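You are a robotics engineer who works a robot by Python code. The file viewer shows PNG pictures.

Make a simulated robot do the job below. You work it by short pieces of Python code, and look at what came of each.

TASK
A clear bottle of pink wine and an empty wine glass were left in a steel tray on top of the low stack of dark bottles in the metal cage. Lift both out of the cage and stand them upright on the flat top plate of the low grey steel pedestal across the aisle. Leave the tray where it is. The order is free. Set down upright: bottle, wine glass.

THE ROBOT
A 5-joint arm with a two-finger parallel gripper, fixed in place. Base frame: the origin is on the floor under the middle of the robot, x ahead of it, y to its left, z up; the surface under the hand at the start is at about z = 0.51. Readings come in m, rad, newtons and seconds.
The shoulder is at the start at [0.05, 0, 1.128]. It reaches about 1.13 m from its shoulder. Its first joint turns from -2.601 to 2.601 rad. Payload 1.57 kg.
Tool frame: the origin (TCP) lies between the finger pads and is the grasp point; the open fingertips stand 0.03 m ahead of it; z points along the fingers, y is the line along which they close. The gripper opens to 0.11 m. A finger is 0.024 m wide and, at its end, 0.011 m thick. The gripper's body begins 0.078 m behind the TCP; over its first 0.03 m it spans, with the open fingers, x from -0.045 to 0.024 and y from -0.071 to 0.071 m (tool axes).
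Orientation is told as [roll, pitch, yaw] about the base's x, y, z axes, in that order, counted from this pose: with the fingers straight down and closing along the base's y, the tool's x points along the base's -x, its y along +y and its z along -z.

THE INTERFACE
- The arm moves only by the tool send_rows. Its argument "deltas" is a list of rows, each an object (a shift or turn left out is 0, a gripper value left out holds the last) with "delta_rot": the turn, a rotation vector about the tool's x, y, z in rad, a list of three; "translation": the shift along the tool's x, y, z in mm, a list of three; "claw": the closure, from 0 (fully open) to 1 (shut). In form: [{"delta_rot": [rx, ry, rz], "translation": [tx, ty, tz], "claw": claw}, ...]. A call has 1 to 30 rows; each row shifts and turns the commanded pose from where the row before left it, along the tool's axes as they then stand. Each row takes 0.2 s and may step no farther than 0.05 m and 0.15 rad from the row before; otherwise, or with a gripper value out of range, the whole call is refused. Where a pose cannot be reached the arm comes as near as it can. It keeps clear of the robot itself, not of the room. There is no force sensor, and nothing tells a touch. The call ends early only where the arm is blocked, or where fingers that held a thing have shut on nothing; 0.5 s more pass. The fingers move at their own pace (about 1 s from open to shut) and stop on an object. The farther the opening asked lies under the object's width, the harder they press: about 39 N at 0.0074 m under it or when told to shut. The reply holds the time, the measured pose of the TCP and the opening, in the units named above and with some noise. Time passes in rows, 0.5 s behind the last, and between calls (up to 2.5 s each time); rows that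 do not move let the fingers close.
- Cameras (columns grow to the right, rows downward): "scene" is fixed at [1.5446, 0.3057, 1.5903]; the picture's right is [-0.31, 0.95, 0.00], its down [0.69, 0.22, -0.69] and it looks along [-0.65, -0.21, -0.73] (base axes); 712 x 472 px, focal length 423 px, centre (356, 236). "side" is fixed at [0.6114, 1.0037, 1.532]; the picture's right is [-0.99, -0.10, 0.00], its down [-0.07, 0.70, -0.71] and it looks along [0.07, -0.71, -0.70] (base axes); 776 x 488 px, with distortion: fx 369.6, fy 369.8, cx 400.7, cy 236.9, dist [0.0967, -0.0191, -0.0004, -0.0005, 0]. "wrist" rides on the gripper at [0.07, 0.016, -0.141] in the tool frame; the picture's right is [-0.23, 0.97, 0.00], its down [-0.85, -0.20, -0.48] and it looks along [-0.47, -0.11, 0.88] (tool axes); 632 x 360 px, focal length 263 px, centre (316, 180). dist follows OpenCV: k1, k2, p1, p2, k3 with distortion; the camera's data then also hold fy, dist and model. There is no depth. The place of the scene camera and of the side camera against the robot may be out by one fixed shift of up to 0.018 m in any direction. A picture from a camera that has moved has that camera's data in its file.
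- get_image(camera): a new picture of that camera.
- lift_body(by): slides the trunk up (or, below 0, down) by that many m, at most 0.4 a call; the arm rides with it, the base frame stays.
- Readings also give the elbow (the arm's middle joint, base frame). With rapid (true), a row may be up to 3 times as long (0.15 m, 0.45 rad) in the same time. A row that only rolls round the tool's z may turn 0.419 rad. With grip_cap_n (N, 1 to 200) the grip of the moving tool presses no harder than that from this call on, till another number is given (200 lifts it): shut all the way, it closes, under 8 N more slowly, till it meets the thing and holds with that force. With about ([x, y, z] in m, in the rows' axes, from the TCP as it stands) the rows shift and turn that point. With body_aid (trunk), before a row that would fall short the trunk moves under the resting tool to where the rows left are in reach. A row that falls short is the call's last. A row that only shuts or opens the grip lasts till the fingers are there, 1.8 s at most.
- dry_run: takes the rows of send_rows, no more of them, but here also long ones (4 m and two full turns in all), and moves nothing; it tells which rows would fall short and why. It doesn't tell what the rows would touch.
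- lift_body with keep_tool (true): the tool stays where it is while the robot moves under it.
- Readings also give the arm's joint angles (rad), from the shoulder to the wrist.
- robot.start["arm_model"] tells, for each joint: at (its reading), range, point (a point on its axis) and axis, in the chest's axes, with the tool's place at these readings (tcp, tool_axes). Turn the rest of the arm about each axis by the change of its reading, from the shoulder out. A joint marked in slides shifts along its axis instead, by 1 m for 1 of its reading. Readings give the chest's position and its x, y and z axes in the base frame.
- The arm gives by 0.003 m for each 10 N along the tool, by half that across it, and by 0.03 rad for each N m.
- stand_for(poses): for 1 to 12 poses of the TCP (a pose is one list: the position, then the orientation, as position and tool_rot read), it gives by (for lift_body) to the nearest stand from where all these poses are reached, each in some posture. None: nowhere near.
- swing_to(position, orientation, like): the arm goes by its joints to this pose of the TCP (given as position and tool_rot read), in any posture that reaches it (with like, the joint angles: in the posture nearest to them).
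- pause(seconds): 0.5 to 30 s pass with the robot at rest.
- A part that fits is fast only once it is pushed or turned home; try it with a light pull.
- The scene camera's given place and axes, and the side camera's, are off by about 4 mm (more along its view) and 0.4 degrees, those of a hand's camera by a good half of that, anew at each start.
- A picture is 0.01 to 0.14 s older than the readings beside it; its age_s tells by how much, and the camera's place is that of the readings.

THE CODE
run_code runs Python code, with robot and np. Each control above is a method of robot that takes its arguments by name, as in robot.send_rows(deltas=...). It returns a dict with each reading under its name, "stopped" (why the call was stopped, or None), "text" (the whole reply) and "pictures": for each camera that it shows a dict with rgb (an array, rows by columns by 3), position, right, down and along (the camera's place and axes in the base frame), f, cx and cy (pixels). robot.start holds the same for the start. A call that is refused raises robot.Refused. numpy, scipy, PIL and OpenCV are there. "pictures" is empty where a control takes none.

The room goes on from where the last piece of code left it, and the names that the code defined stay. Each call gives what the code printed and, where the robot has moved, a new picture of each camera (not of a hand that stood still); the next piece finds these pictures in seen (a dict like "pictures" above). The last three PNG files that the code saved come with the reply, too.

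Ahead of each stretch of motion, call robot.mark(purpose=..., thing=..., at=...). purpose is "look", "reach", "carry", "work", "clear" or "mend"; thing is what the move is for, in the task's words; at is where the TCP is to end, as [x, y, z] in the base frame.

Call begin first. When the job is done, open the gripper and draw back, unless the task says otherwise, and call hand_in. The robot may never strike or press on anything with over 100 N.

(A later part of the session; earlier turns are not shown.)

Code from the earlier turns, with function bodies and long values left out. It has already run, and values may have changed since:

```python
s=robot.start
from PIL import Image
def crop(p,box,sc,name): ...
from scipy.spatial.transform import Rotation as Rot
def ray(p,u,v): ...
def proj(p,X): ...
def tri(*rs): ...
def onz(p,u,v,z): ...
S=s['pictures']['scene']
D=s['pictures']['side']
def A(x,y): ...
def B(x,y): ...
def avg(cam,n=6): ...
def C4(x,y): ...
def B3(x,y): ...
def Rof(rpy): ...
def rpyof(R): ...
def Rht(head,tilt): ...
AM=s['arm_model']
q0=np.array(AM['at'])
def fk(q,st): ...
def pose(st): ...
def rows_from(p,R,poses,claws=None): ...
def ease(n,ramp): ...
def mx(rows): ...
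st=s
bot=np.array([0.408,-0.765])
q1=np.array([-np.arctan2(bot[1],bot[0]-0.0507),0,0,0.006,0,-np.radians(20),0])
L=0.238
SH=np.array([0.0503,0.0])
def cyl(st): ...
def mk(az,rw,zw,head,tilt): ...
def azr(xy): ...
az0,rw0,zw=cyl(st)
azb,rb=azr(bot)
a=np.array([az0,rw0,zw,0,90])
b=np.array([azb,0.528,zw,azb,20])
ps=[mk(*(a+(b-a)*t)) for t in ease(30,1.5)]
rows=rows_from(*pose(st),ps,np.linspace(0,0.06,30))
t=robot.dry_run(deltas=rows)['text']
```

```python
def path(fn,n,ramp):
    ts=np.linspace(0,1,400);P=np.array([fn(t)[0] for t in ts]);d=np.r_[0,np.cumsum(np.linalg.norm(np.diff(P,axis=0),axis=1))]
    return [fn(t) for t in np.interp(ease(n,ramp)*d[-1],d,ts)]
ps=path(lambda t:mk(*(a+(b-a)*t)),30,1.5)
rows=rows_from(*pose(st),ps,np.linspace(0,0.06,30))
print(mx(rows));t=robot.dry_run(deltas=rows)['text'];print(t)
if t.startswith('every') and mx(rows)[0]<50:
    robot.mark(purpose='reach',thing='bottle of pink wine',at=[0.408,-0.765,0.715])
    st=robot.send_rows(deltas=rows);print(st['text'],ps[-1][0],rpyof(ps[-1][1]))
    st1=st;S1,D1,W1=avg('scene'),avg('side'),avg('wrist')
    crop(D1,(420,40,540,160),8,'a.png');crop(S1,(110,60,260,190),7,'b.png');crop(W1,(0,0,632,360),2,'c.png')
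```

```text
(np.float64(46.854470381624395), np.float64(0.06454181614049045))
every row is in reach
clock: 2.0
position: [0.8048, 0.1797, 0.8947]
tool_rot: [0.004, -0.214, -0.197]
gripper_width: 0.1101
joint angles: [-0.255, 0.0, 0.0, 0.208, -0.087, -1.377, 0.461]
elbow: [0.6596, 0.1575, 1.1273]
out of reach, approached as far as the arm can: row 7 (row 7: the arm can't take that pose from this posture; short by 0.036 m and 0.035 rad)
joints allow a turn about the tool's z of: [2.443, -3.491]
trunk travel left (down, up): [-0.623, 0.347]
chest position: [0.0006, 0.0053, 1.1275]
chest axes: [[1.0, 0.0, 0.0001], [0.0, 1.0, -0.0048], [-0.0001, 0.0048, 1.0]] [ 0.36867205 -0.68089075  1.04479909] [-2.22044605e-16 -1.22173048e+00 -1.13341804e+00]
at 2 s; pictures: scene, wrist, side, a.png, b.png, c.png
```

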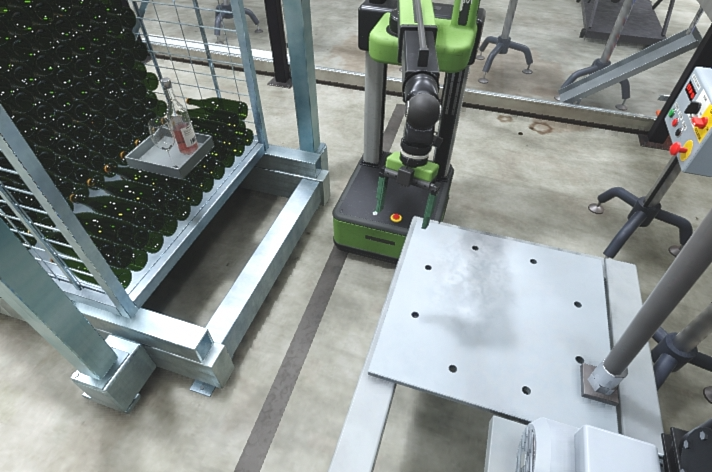

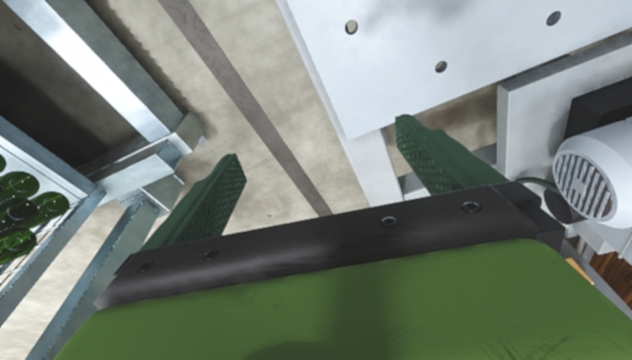

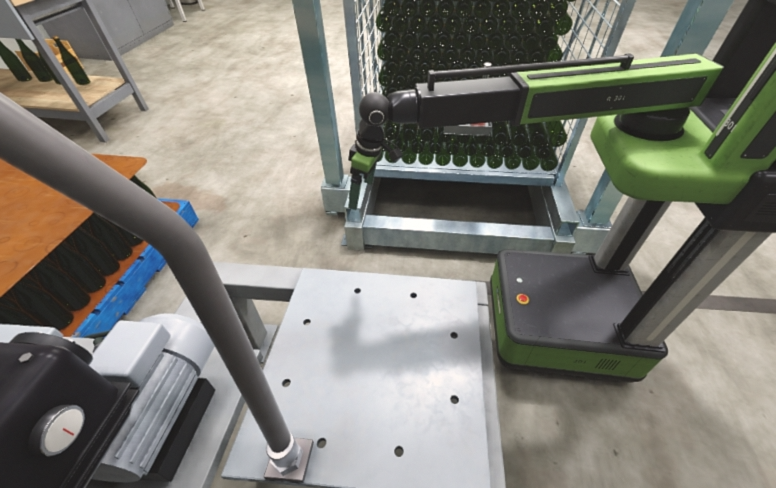

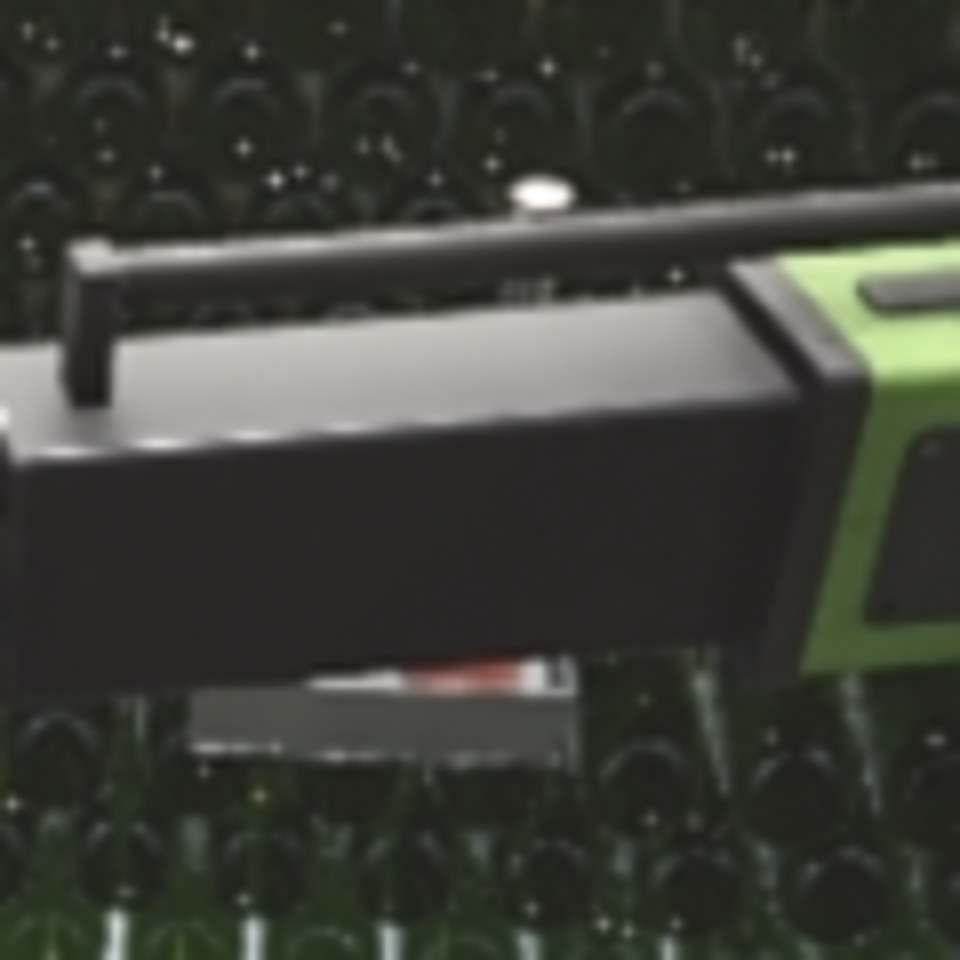

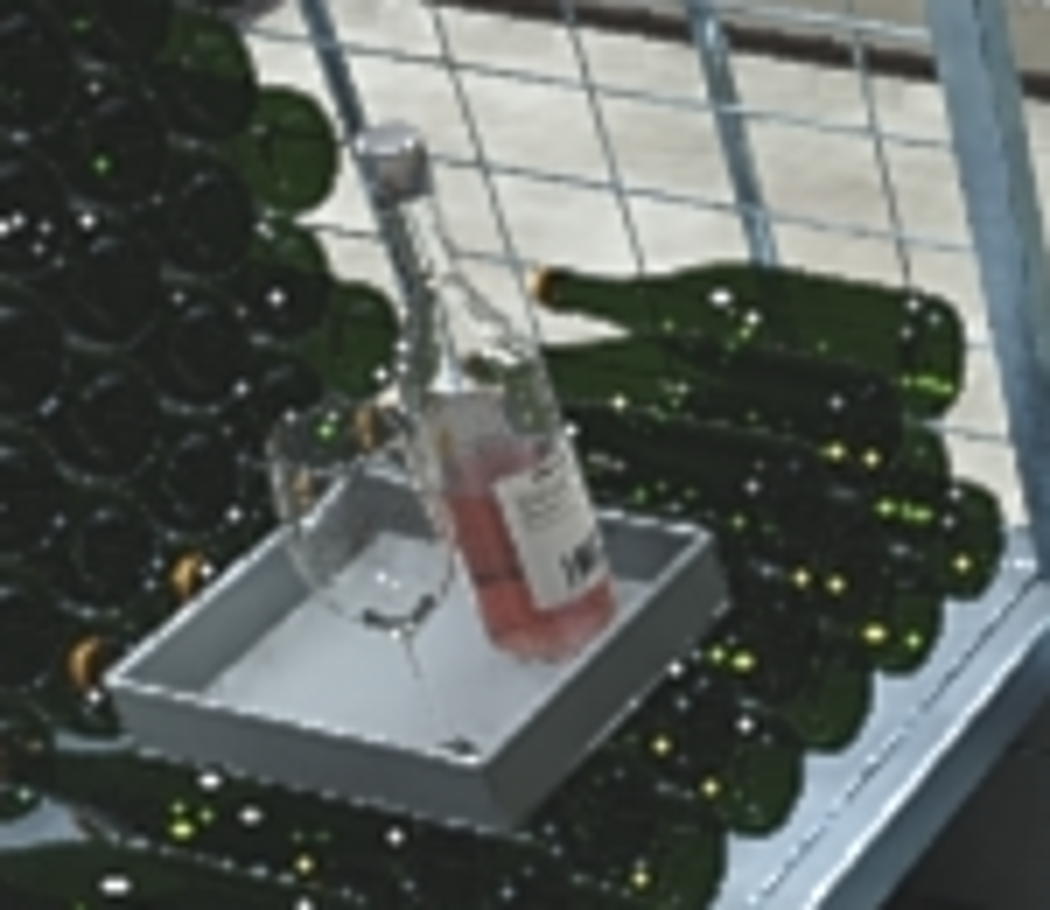

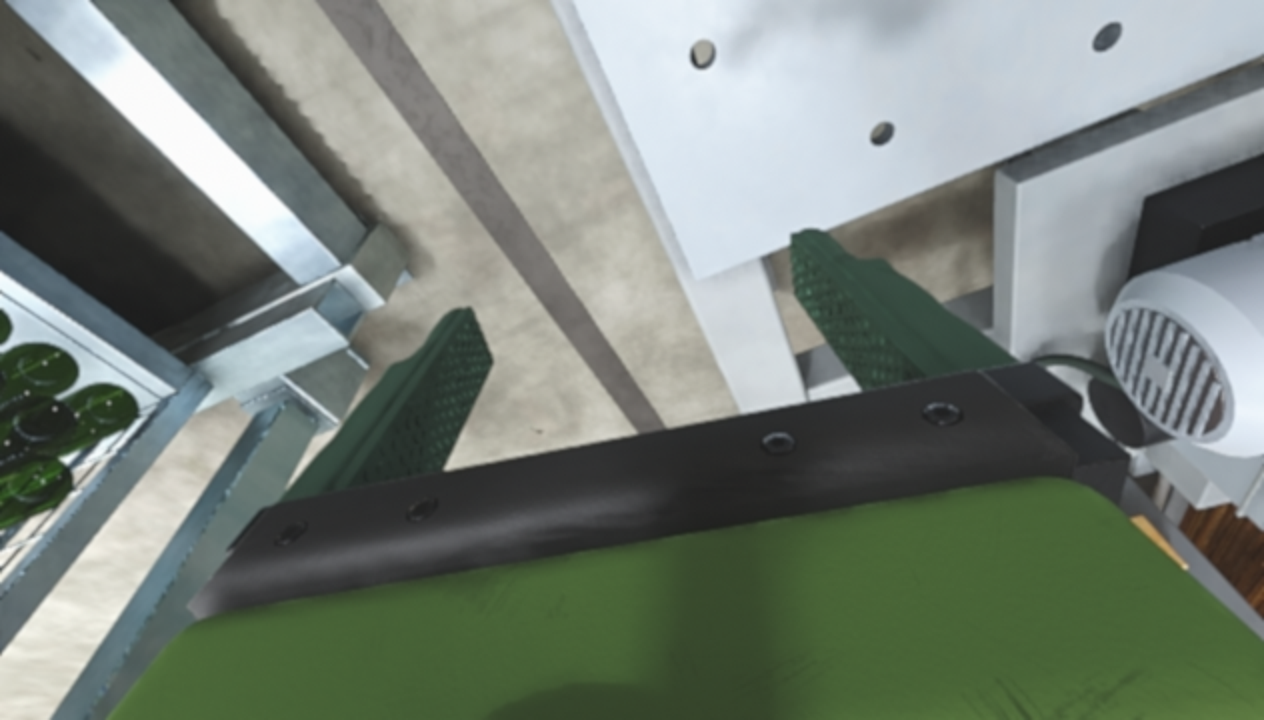

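```python
for i in (4,5,6): print(ps[i][0].round(4),rpyof(ps[i][1]).round(3))
print(cyl(st));pf,Rf=fk(st['joint angles'],st);print(pf,rpyof(Rf))
p,R=pose(st)
for dz in [-8,-5,-4,-3,-2,-1.5,-1,-.5,0,.5,1,1.5,2,3,4,5,8]:
    print(dz,robot.dry_run(deltas=rows_from(p,R,[(p+[0,-0.03,dz/1000],R)]))['text'][:150])
```

```text
[0.7892 0.2361 0.8915] [-0.    -0.166 -0.154]
[0.8028 0.1912 0.8932] [ 0.    -0.206 -0.191]
[0.8137 0.1457 0.8954] [ 0.    -0.246 -0.229]
(np.float64(14.986551761327762), np.float64(0.7295624752589744), np.float64(1.1272691816746676))
[0.80471724 0.17540713 0.89405505] [ 0.0079364  -0.21208825 -0.1983662 ]
-8 would fall short: row 1 (row 1: the arm can't take that pose from this posture; short by 0.021 m and 0.0 rad; no clear posture reaches the last pose f
-5 would fall short: row 1 (row 1: the arm can't take that pose from this posture; short by 0.011 m and 0.0 rad; no clear posture reaches the last pose f
-4 would fall short: row 1 (row 1: the arm can't take that pose from this posture; short by 0.01 m and 0.0 rad; another posture of the arm reaches the la
-3 every row is in reach
-2 every row is in reach
-1.5 every row is in reach
-1 every row is in reach
-0.5 every row is in reach
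0 every row is in reach
0.5 every row is in reach
1 every row is in reach
1.5 would fall short: row 1 (row 1: the arm can't take that pose from this posture; short by 0.01 m and 0.0 rad; no clear posture reaches the last pose fr
2 would fall short: row 1 (row 1: the arm can't take that pose from this posture; short by 0.011 m and 0.0 rad; no clear posture reaches the last pose f
3 would fall short: row 1 (row 1: the arm can't take that pose from this posture; short by 0.02 m and 0.0 rad; no clear posture reaches the last pose fr
4 would fall short: row 1 (row 1: the arm can't take that pose from this posture; short by 0.021 m and 0.0 rad; no clear posture reaches the last pose f
5 would fall short: row 1 (row 1: the arm can't take that pose from this posture; short by 0.021 m and 0.0 rad; no clear posture reaches the last pose f
8 would fall short: row 1 (row 1: the arm can't take that pose from this posture; short by 0.028 m and 0.0 rad; no clear posture reaches the last pose f
at 2 s; pictures: scene, wrist, side
```

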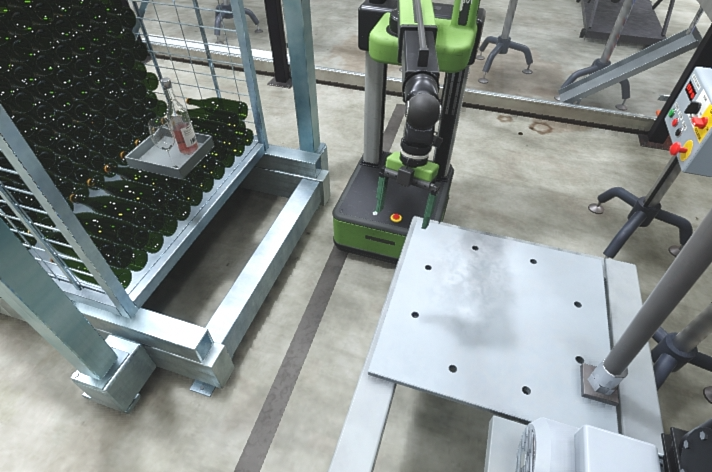

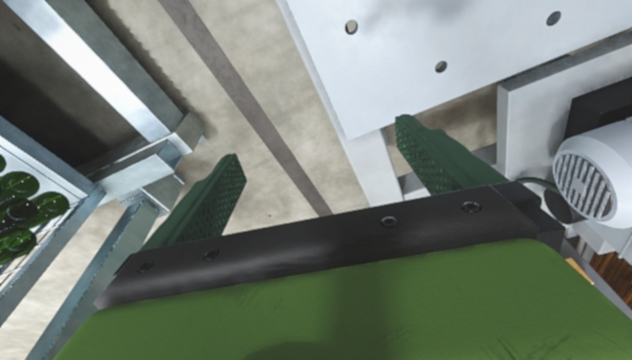

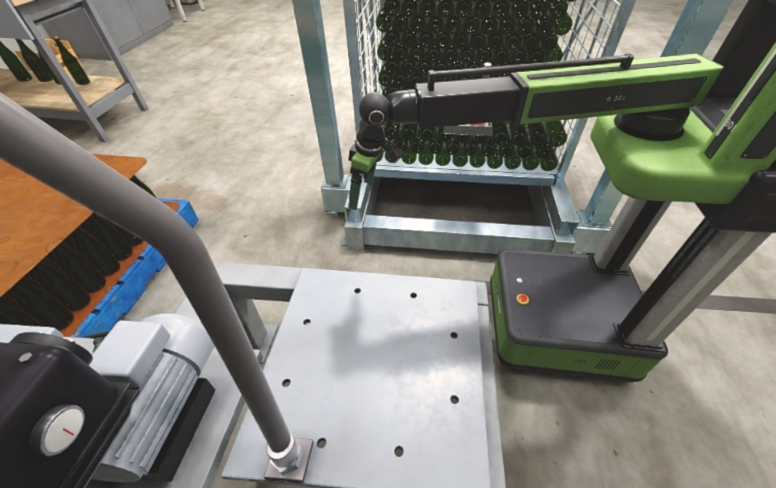

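```python
def ok(rows): return robot.dry_run(deltas=rows)['text'].startswith('every')
def ht(st):
    p,R=pose(st);return np.degrees(np.arctan2(-R[0,1],R[1,1])),np.degrees(np.arctan2(-R[2,2],-R[2,0]))
import time
t0=time.time()
a=np.array([*cyl(st),*ht(st)]);print(a)
for tgt in [(azb,0.528,azb,20),(-20,0.7,-20,70),(50,0.7,20,78),(15,0.9,-11,78),(15,0.53,-11,78)]:
    res=[]
    for dz in np.arange(-10,10.1,1):
        b=np.array([tgt[0],tgt[1],a[2]+dz/1000,tgt[2],tgt[3]])
        if ok(rows_from(p,R,[mk(*(a+(b-a)*t)) for t in np.linspace(0,1,7)[1:]])): res.append(dz)
    print(tgt,res[:1],res[-1:],len(res))
print(time.time()-t0)
```

```text
[ 14.98655176   0.72956248   1.12726918 -11.23859662  77.73860806]
(np.float64(-64.94006983290832), 0.528, np.float64(-64.94006983290832), 20) [np.float64(-8.0)] [np.float64(-5.0)] 4
(-20, 0.7, -20, 70) [np.float64(-5.0)] [np.float64(-1.0)] 5
(50, 0.7, 20, 78) [np.float64(-4.0)] [np.float64(0.0)] 5
(15, 0.9, -11, 78) [np.float64(-3.0)] [np.float64(0.0)] 4
(15, 0.53, -11, 78) [np.float64(-3.0)] [np.float64(0.0)] 4
29.6131010055542
at 2 s; pictures: scene, wrist, side
```

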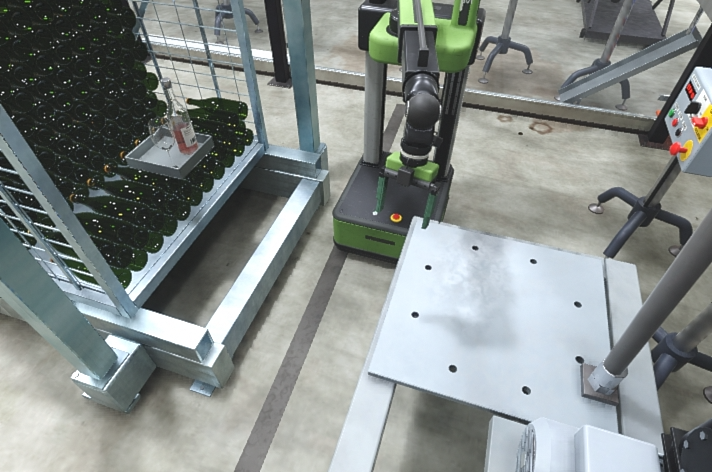

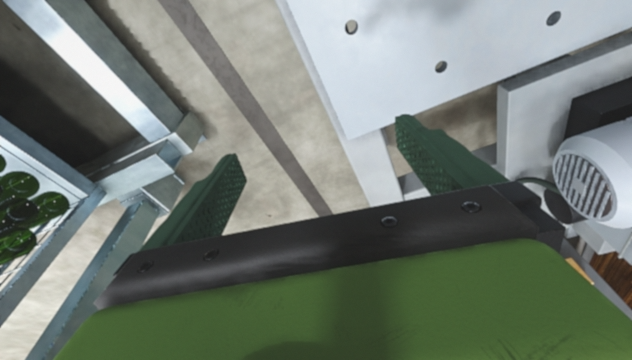

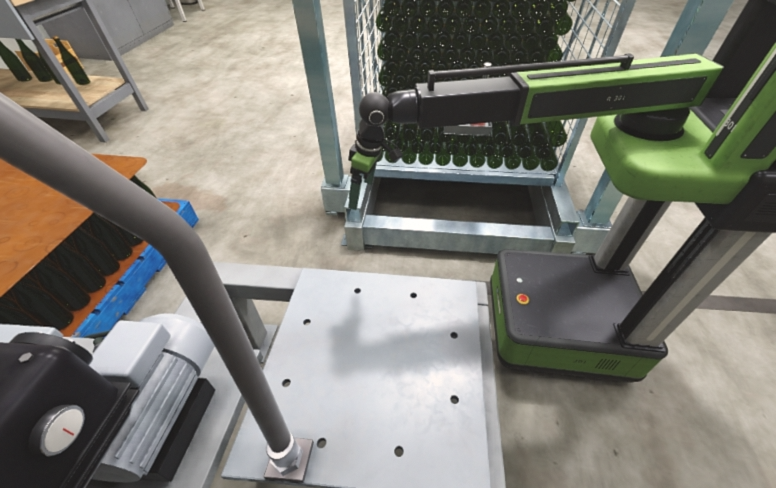

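```python
def swing(az,rw,tilt,zw):
    for dz in [0,-1.5,1.5,-3,3,-4.5,4.5]:
        pt,Rt=mk(az,rw,zw+dz/1000,az,tilt)
        try:
            r=robot.swing_to(position=pt.tolist(),orientation=rpyof(Rt).tolist(),like=[-np.radians(az),0,0,max(rw-0.522,0),0,-np.radians(tilt),0])
            print('dz',dz,pt,rpyof(Rt));return r
        except robot.Refused as e: print(dz,e)
stA=st;SA,DA,WA=S1,D1,W1
robot.mark(purpose='reach',thing='bottle of pink wine',at=[0.369,-0.681,1.045])
r=swing(azb,0.528,20,1.1265)
if r:
    st=r;print(st['text'])
    st1=st;S1,D1,W1=avg('scene'),avg('side'),avg('wrist')
    crop(D1,(420,40,540,160),8,'a.png');crop(S1,(110,0,300,190),5,'b.png');crop(W1,(0,0,632,360),2,'c.png')
```

```text
dz 0 [ 0.36867205 -0.68089075  1.04509921] [-2.22044605e-16 -1.22173048e+00 -1.13341804e+00]
clock: 6.1
position: [0.3688, -0.6807, 1.0484]
tool_rot: [0.003, -1.221, -1.137]
gripper_width: 0.1101
joint angles: [1.138, 0.0, 0.0, 0.012, 0.016, -0.356, -0.014]
elbow: [0.2327, -0.3892, 1.1279]
trunk travel left (down, up): [-0.623, 0.347]
chest position: [0.0005, 0.0053, 1.1275]
chest axes: [[1.0, 0.0, 0.0002], [0.0, 1.0, -0.0049], [-0.0002, 0.0049, 1.0]]
at 6 s; pictures: scene, wrist, side, a.png, b.png, c.png
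```

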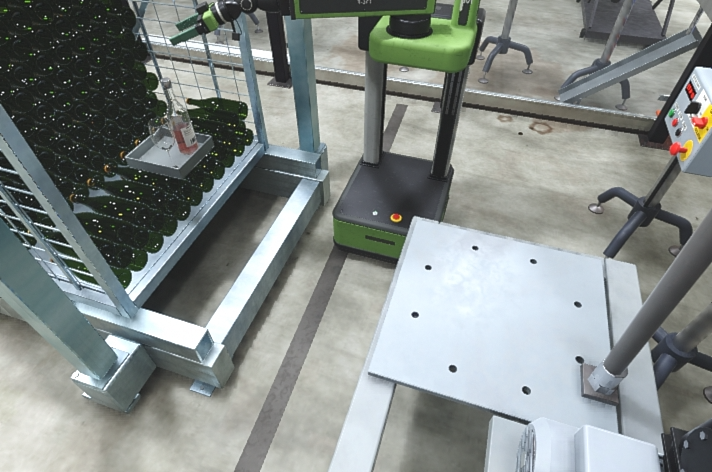

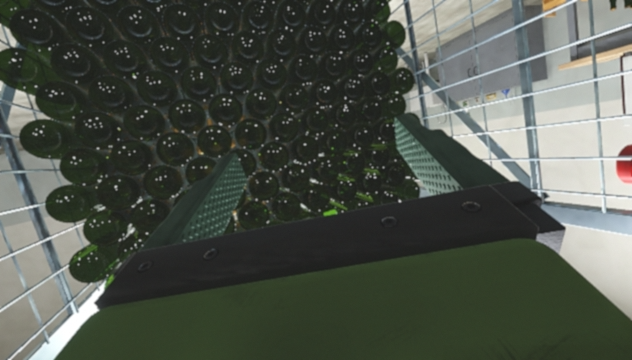

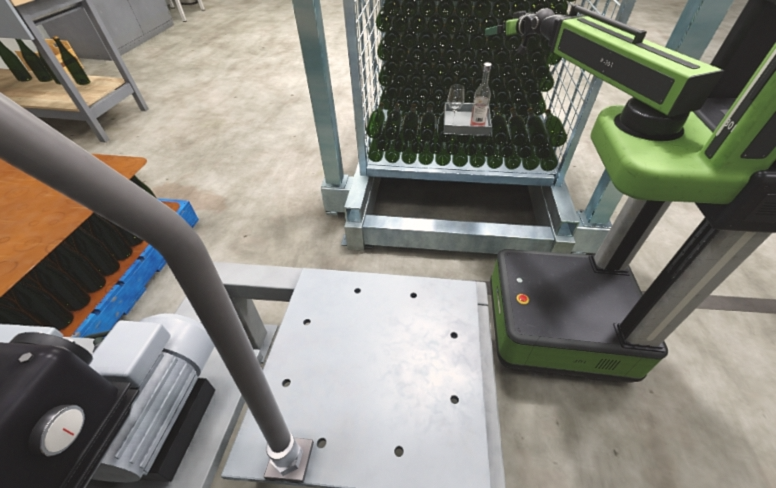

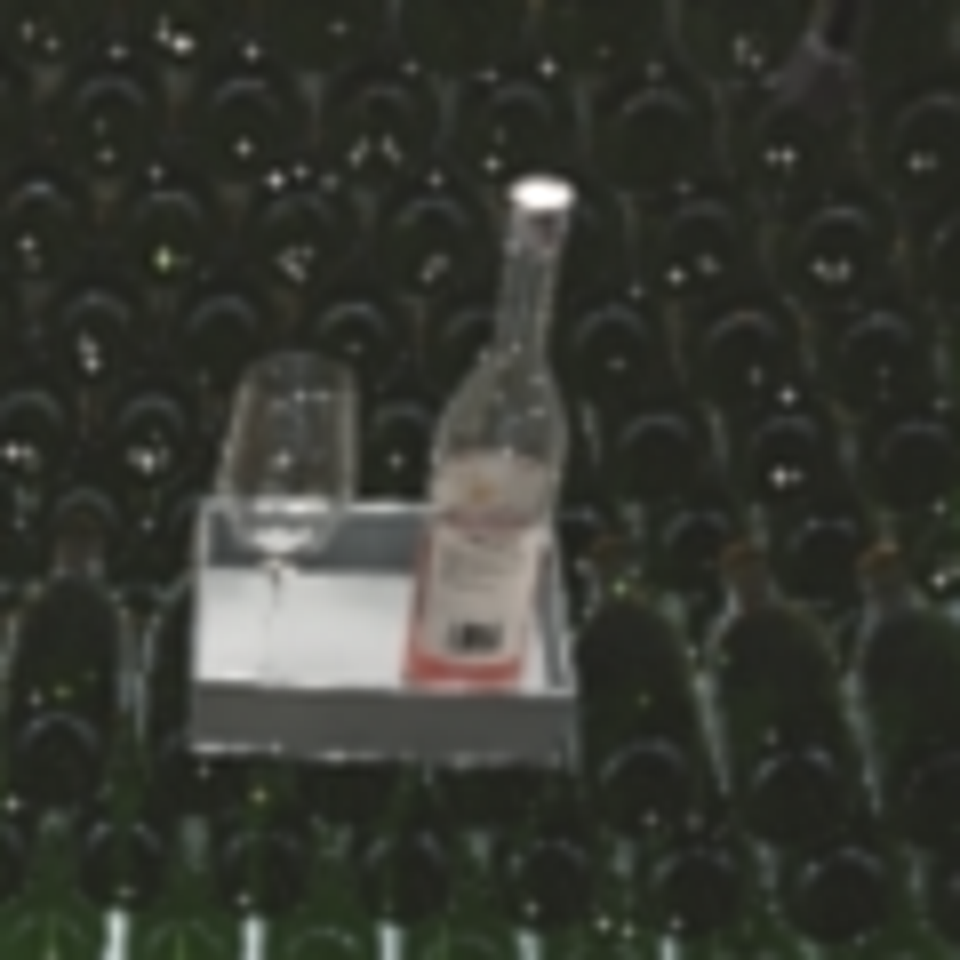

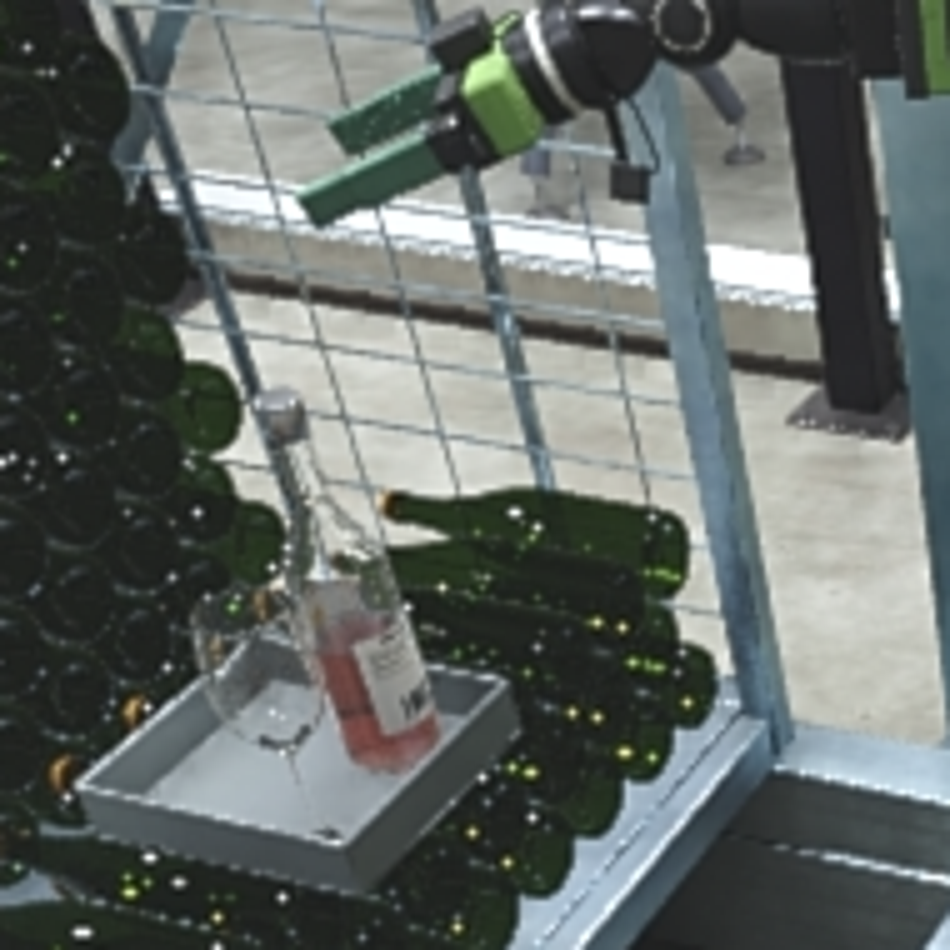

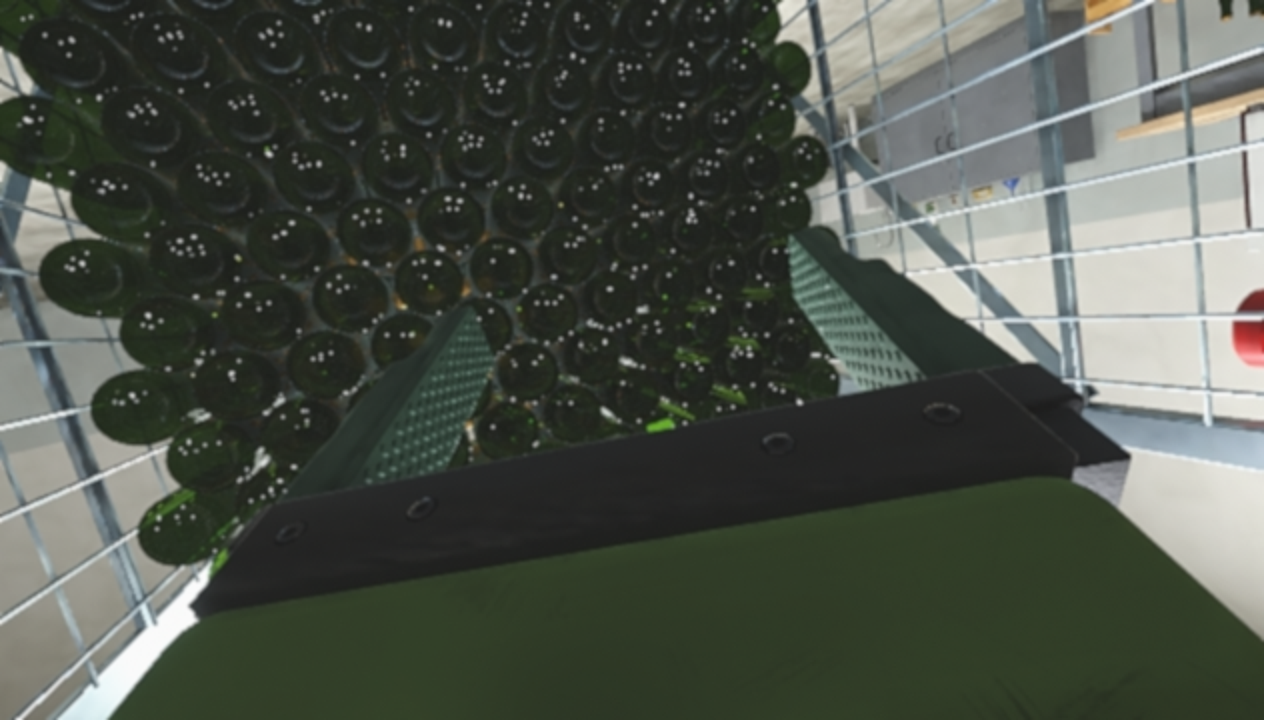

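```python
from PIL import ImageDraw
def over(p,box,sc,name,pts=(),lines=(),gam=1.0):
    rgb=(255*(p['rgb']/255.)**gam).astype(np.uint8)
    im=Image.fromarray(rgb).crop(box); im=im.resize((im.width*sc,im.height*sc),Image.BICUBIC);d=ImageDraw.Draw(im)
    f=lambda X:(proj(p,np.array(X,float))+.5-box[:2])*sc
    for l in lines: d.line([tuple(x) for x in f(l)],fill=(255,255,0),width=1)
    if len(pts):
        for x,y in f(pts): d.ellipse([x-2,y-2,x+2,y+2],fill=(255,0,0))
    im.save(name)
def tipl(st):
    p,R=pose(st);w=st['gripper_width']/2
    return [[p+R@np.array([x,sg*y,0.03]) for x,y in [(-.012,w),(.012,w),(.012,w+.011),(-.012,w+.011),(-.012,w)]] for sg in(1,-1)]
over(S1,(155,0,245,60),12,'a.png',lines=tipl(st))
over(D1,(470,0,560,60),12,'b.png',lines=tipl(st),gam=.6)
over(W1,(200,90,450,220),4,'c.png',lines=tipl(st),gam=.7)
def B8(x,y): return (420+x/8-.5,40+y/8-.5)
for a_,b_ in [((108,682),(203,499)),((483,768),(194,683)),((712,532),(577,692)),((497,832),(192,748)),((730,600),(570,762))]:
    print(tri(ray(S,*A(*a_)),ray(D,*B8(*b_))))
```

```text
(array([ 0.5754, -0.9084,  0.6533]), [0.0015, 0.0015])
(array([ 0.5745, -0.6798,  0.6474]), [0.0004, 0.0004])
(array([ 0.3473, -0.6827,  0.6486]), [0.001, 0.001])
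(array([ 0.5716, -0.6896,  0.6   ]), [0.001, 0.001])
(array([ 0.3428, -0.6877,  0.5997]), [0.0017, 0.0017])
at 6 s; pictures: a.png, b.png, c.png
```

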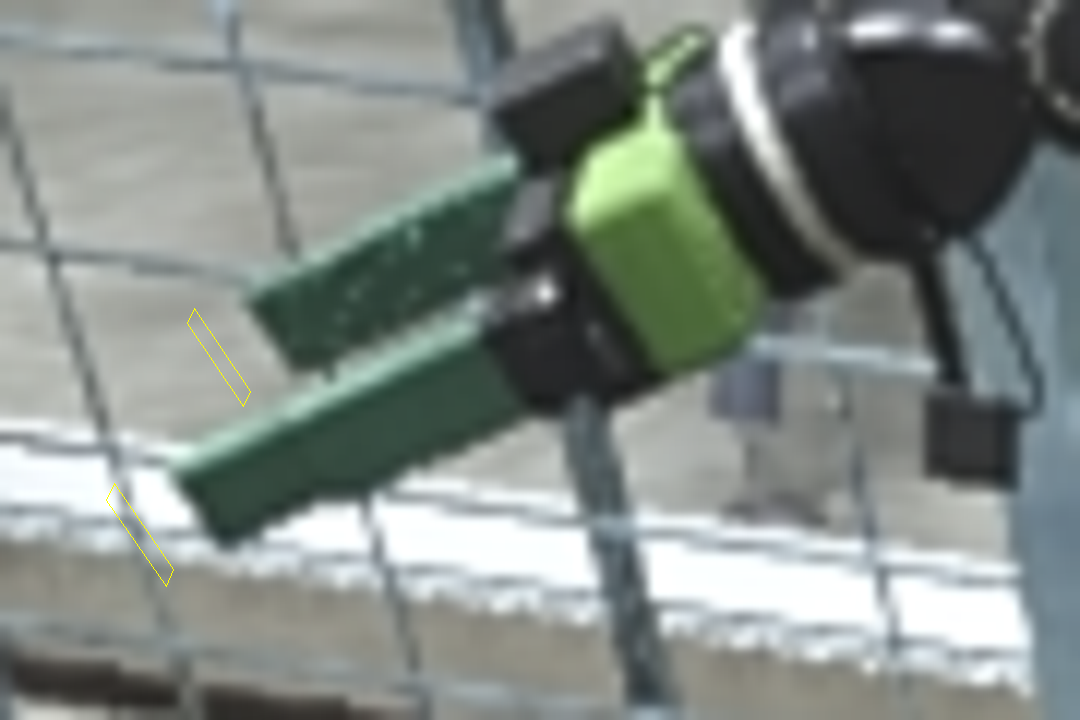

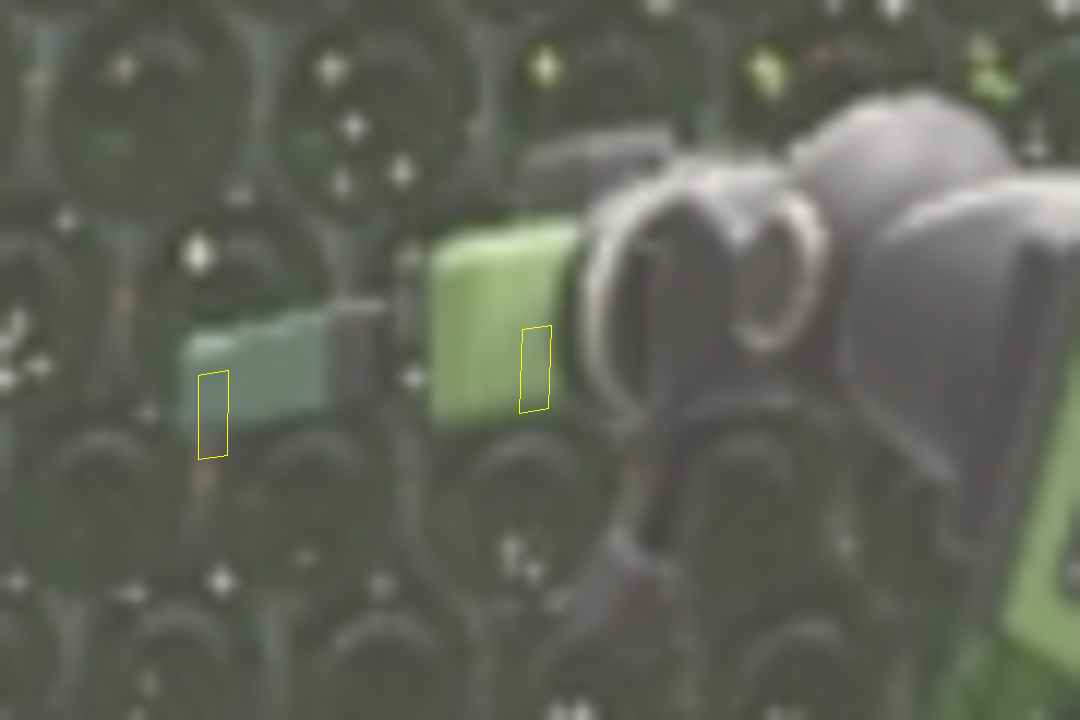

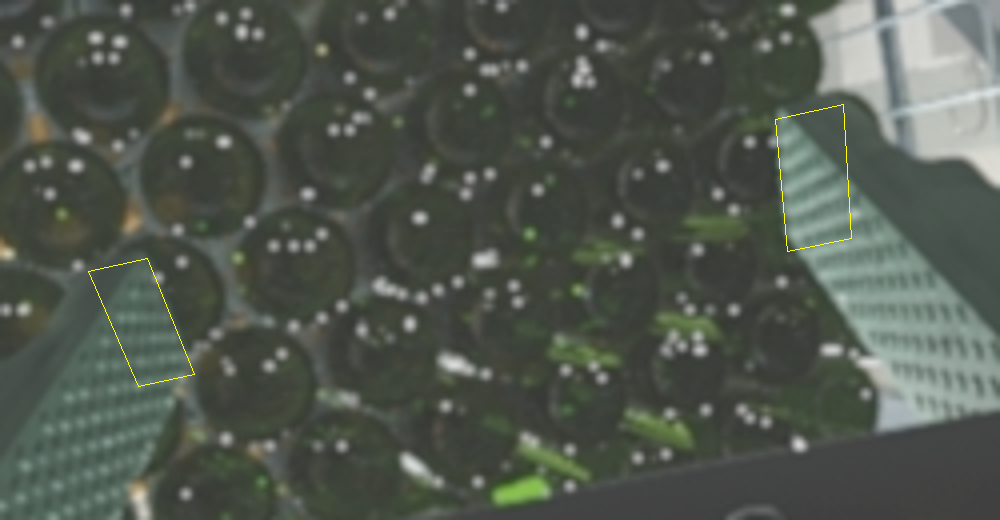

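```python
def cor(p,du,dv):
    q=dict(p);q['cx']=p['cx']+du;q['cy']=p['cy']+dv;return q
Sc=lambda p:cor(p,4.5,-2.2);Dc=lambda p:cor(p,-1.1,-2.3)
S_,D_=Sc(S1),Dc(D1)
print('cap',tri(ray(S_,*A(390,145)),ray(D_,*B(622,192))))
print('glass rim',tri(ray(S_,*A(335,440)),ray(D_,*B(378,378))))
print('glass bowl bottom',tri(ray(S_,*A(397,622)),ray(D_,*B(358,550))))
for a_,b_ in [((108,682),(203,499)),((483,768),(194,683)),((712,532),(577,692)),((497,832),(192,748)),((730,600),(570,762))]:
    print(tri(ray(S_,*A(*a_)),ray(D_,*B8(*b_))))
def circ(xy,z,r): return [[xy[0]+r*np.cos(t),xy[1]+r*np.sin(t),z] for t in np.linspace(0,2*np.pi,40)]
def BM(xy,z0): return [circ(xy,z0+h,r) for h,r in [(0,.036),(.12,.036),(.16,.036),(.22,.015),(.292,.015)]]
def GM(xy,z0): return [circ(xy,z0+h,r) for h,r in [(0,.034),(.09,.005),(.13,.04),(.2,.031)]]
bot=np.array([0.401,-0.778]);gl=np.array([0.525,-0.762])
over(S_,(110,60,260,190),7,'a.png',lines=BM(bot,.59)+GM(gl,.59))
over(D_,(420,40,540,160),8,'b.png',lines=BM(bot,.59)+GM(gl,.59))
```

```text
cap (array([ 0.3974, -0.7917,  0.8779]), [0.0019, 0.0019])
glass rim (array([ 0.5219, -0.7717,  0.7819]), [0.0008, 0.0008])
glass bowl bottom (array([ 0.5221, -0.7784,  0.6727]), [0.0004, 0.0004])
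(array([ 0.5668, -0.9474,  0.6258]), [0.0009, 0.0009])
(array([ 0.5664, -0.7127,  0.6208]), [0.0028, 0.0028])
(array([ 0.3337, -0.7188,  0.6202]), [0.001, 0.001])
(array([ 0.5632, -0.7235,  0.5717]), [0.0035, 0.0035])
(array([ 0.3286, -0.7248,  0.5694]), [0.0005, 0.0005])
at 6 s; pictures: a.png, b.png
```

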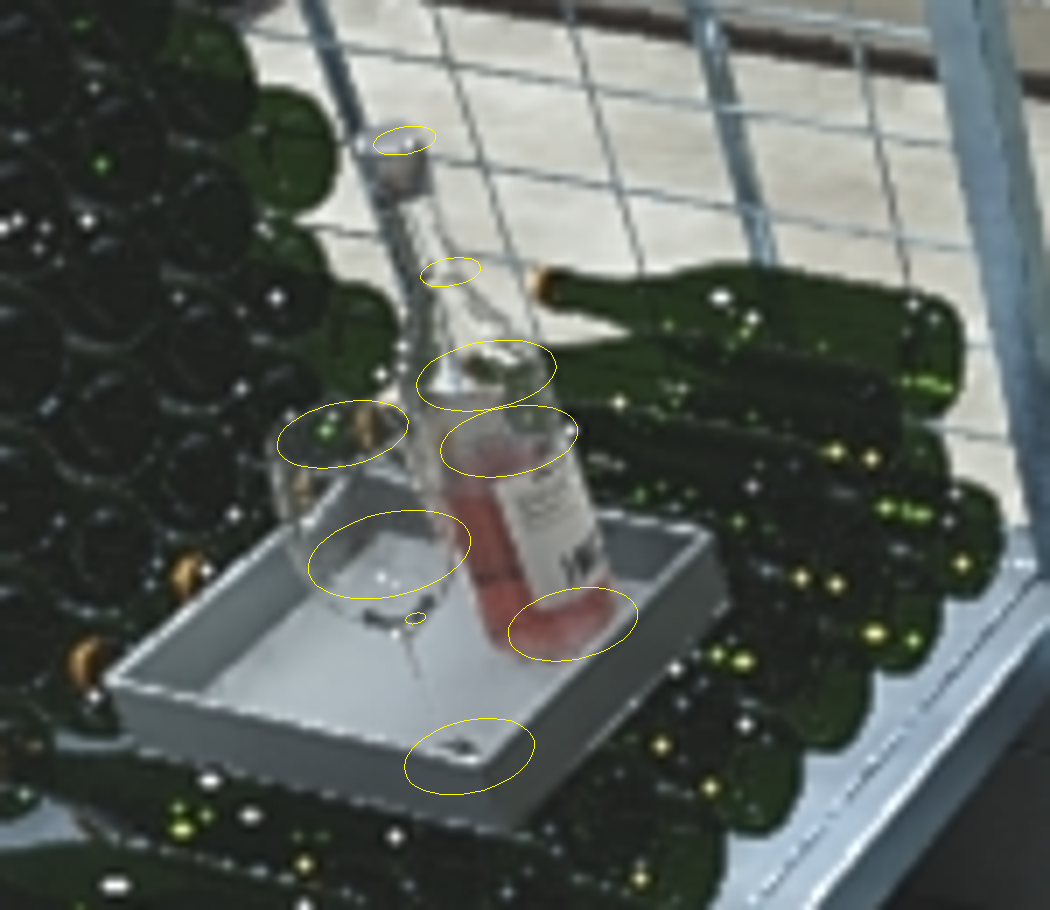

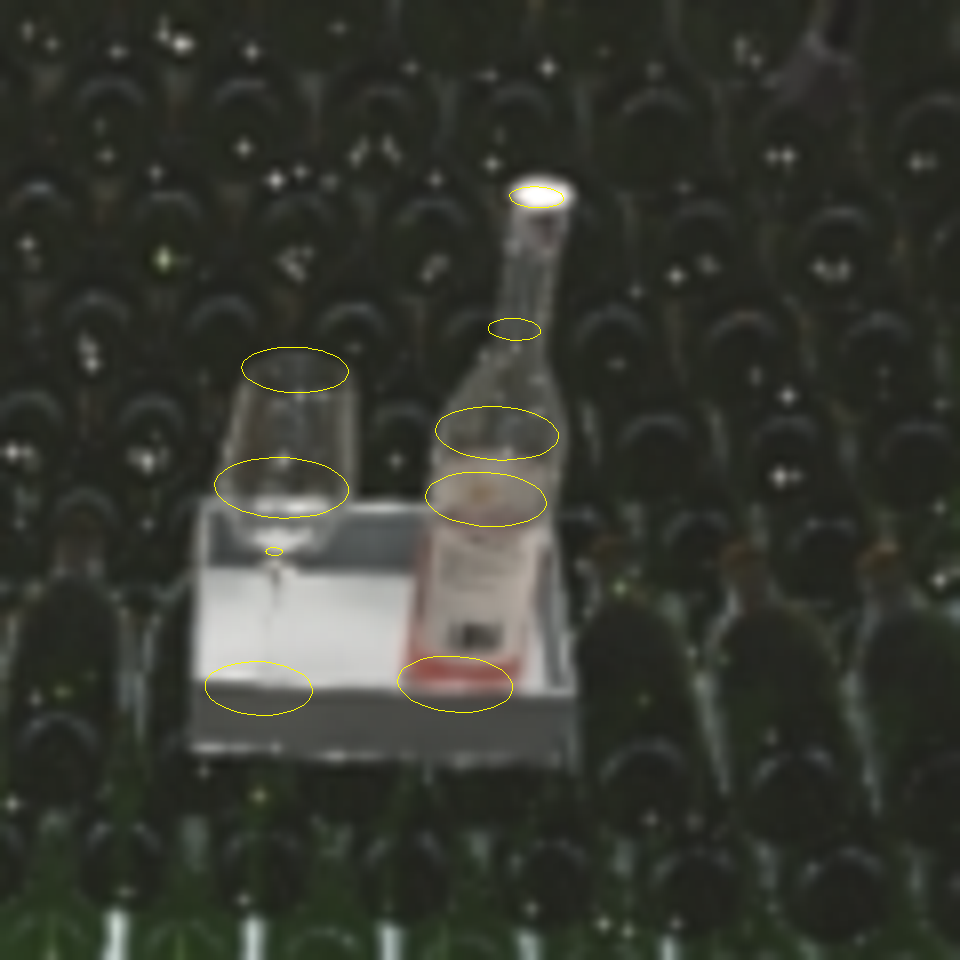

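```python
bot=np.array([0.397,-0.792]);gl=np.array([0.522,-0.776]);z0=.578
robot.mark(purpose='reach',thing='bottle of pink wine',at=[0.397,-0.792,0.70])
st=robot.lift_body(by=-0.348);print(st['text'])
st2=st;S2,D2,W2=avg('scene'),avg('side'),avg('wrist')
over(Sc(S2),(110,60,290,200),6,'a.png',lines=tipl(st))
over(Dc(D2),(420,40,560,160),7,'b.png',lines=tipl(st),gam=.7)
over(W2,(130,0,530,260),3,'c.png',lines=BM(bot,z0)+GM(gl,z0))
```

```text
clock: 10.5
position: [0.3685, -0.6798, 0.7017]
tool_rot: [0.001, -1.221, -1.137]
gripper_width: 0.1101
joint angles: [1.134, 0.0, 0.0, 0.012, 0.007, -0.356, -0.005]
elbow: [0.2331, -0.3939, 0.7788]
trunk travel left (down, up): [-0.275, 0.695]
chest position: [-0.0001, 0.0035, 0.7807]
chest axes: [[1.0, 0.0, 0.0002], [0.0, 1.0, -0.0049], [-0.0002, 0.0049, 1.0]]
at 11 s; pictures: scene, wrist, side, a.png, b.png, c.png
```

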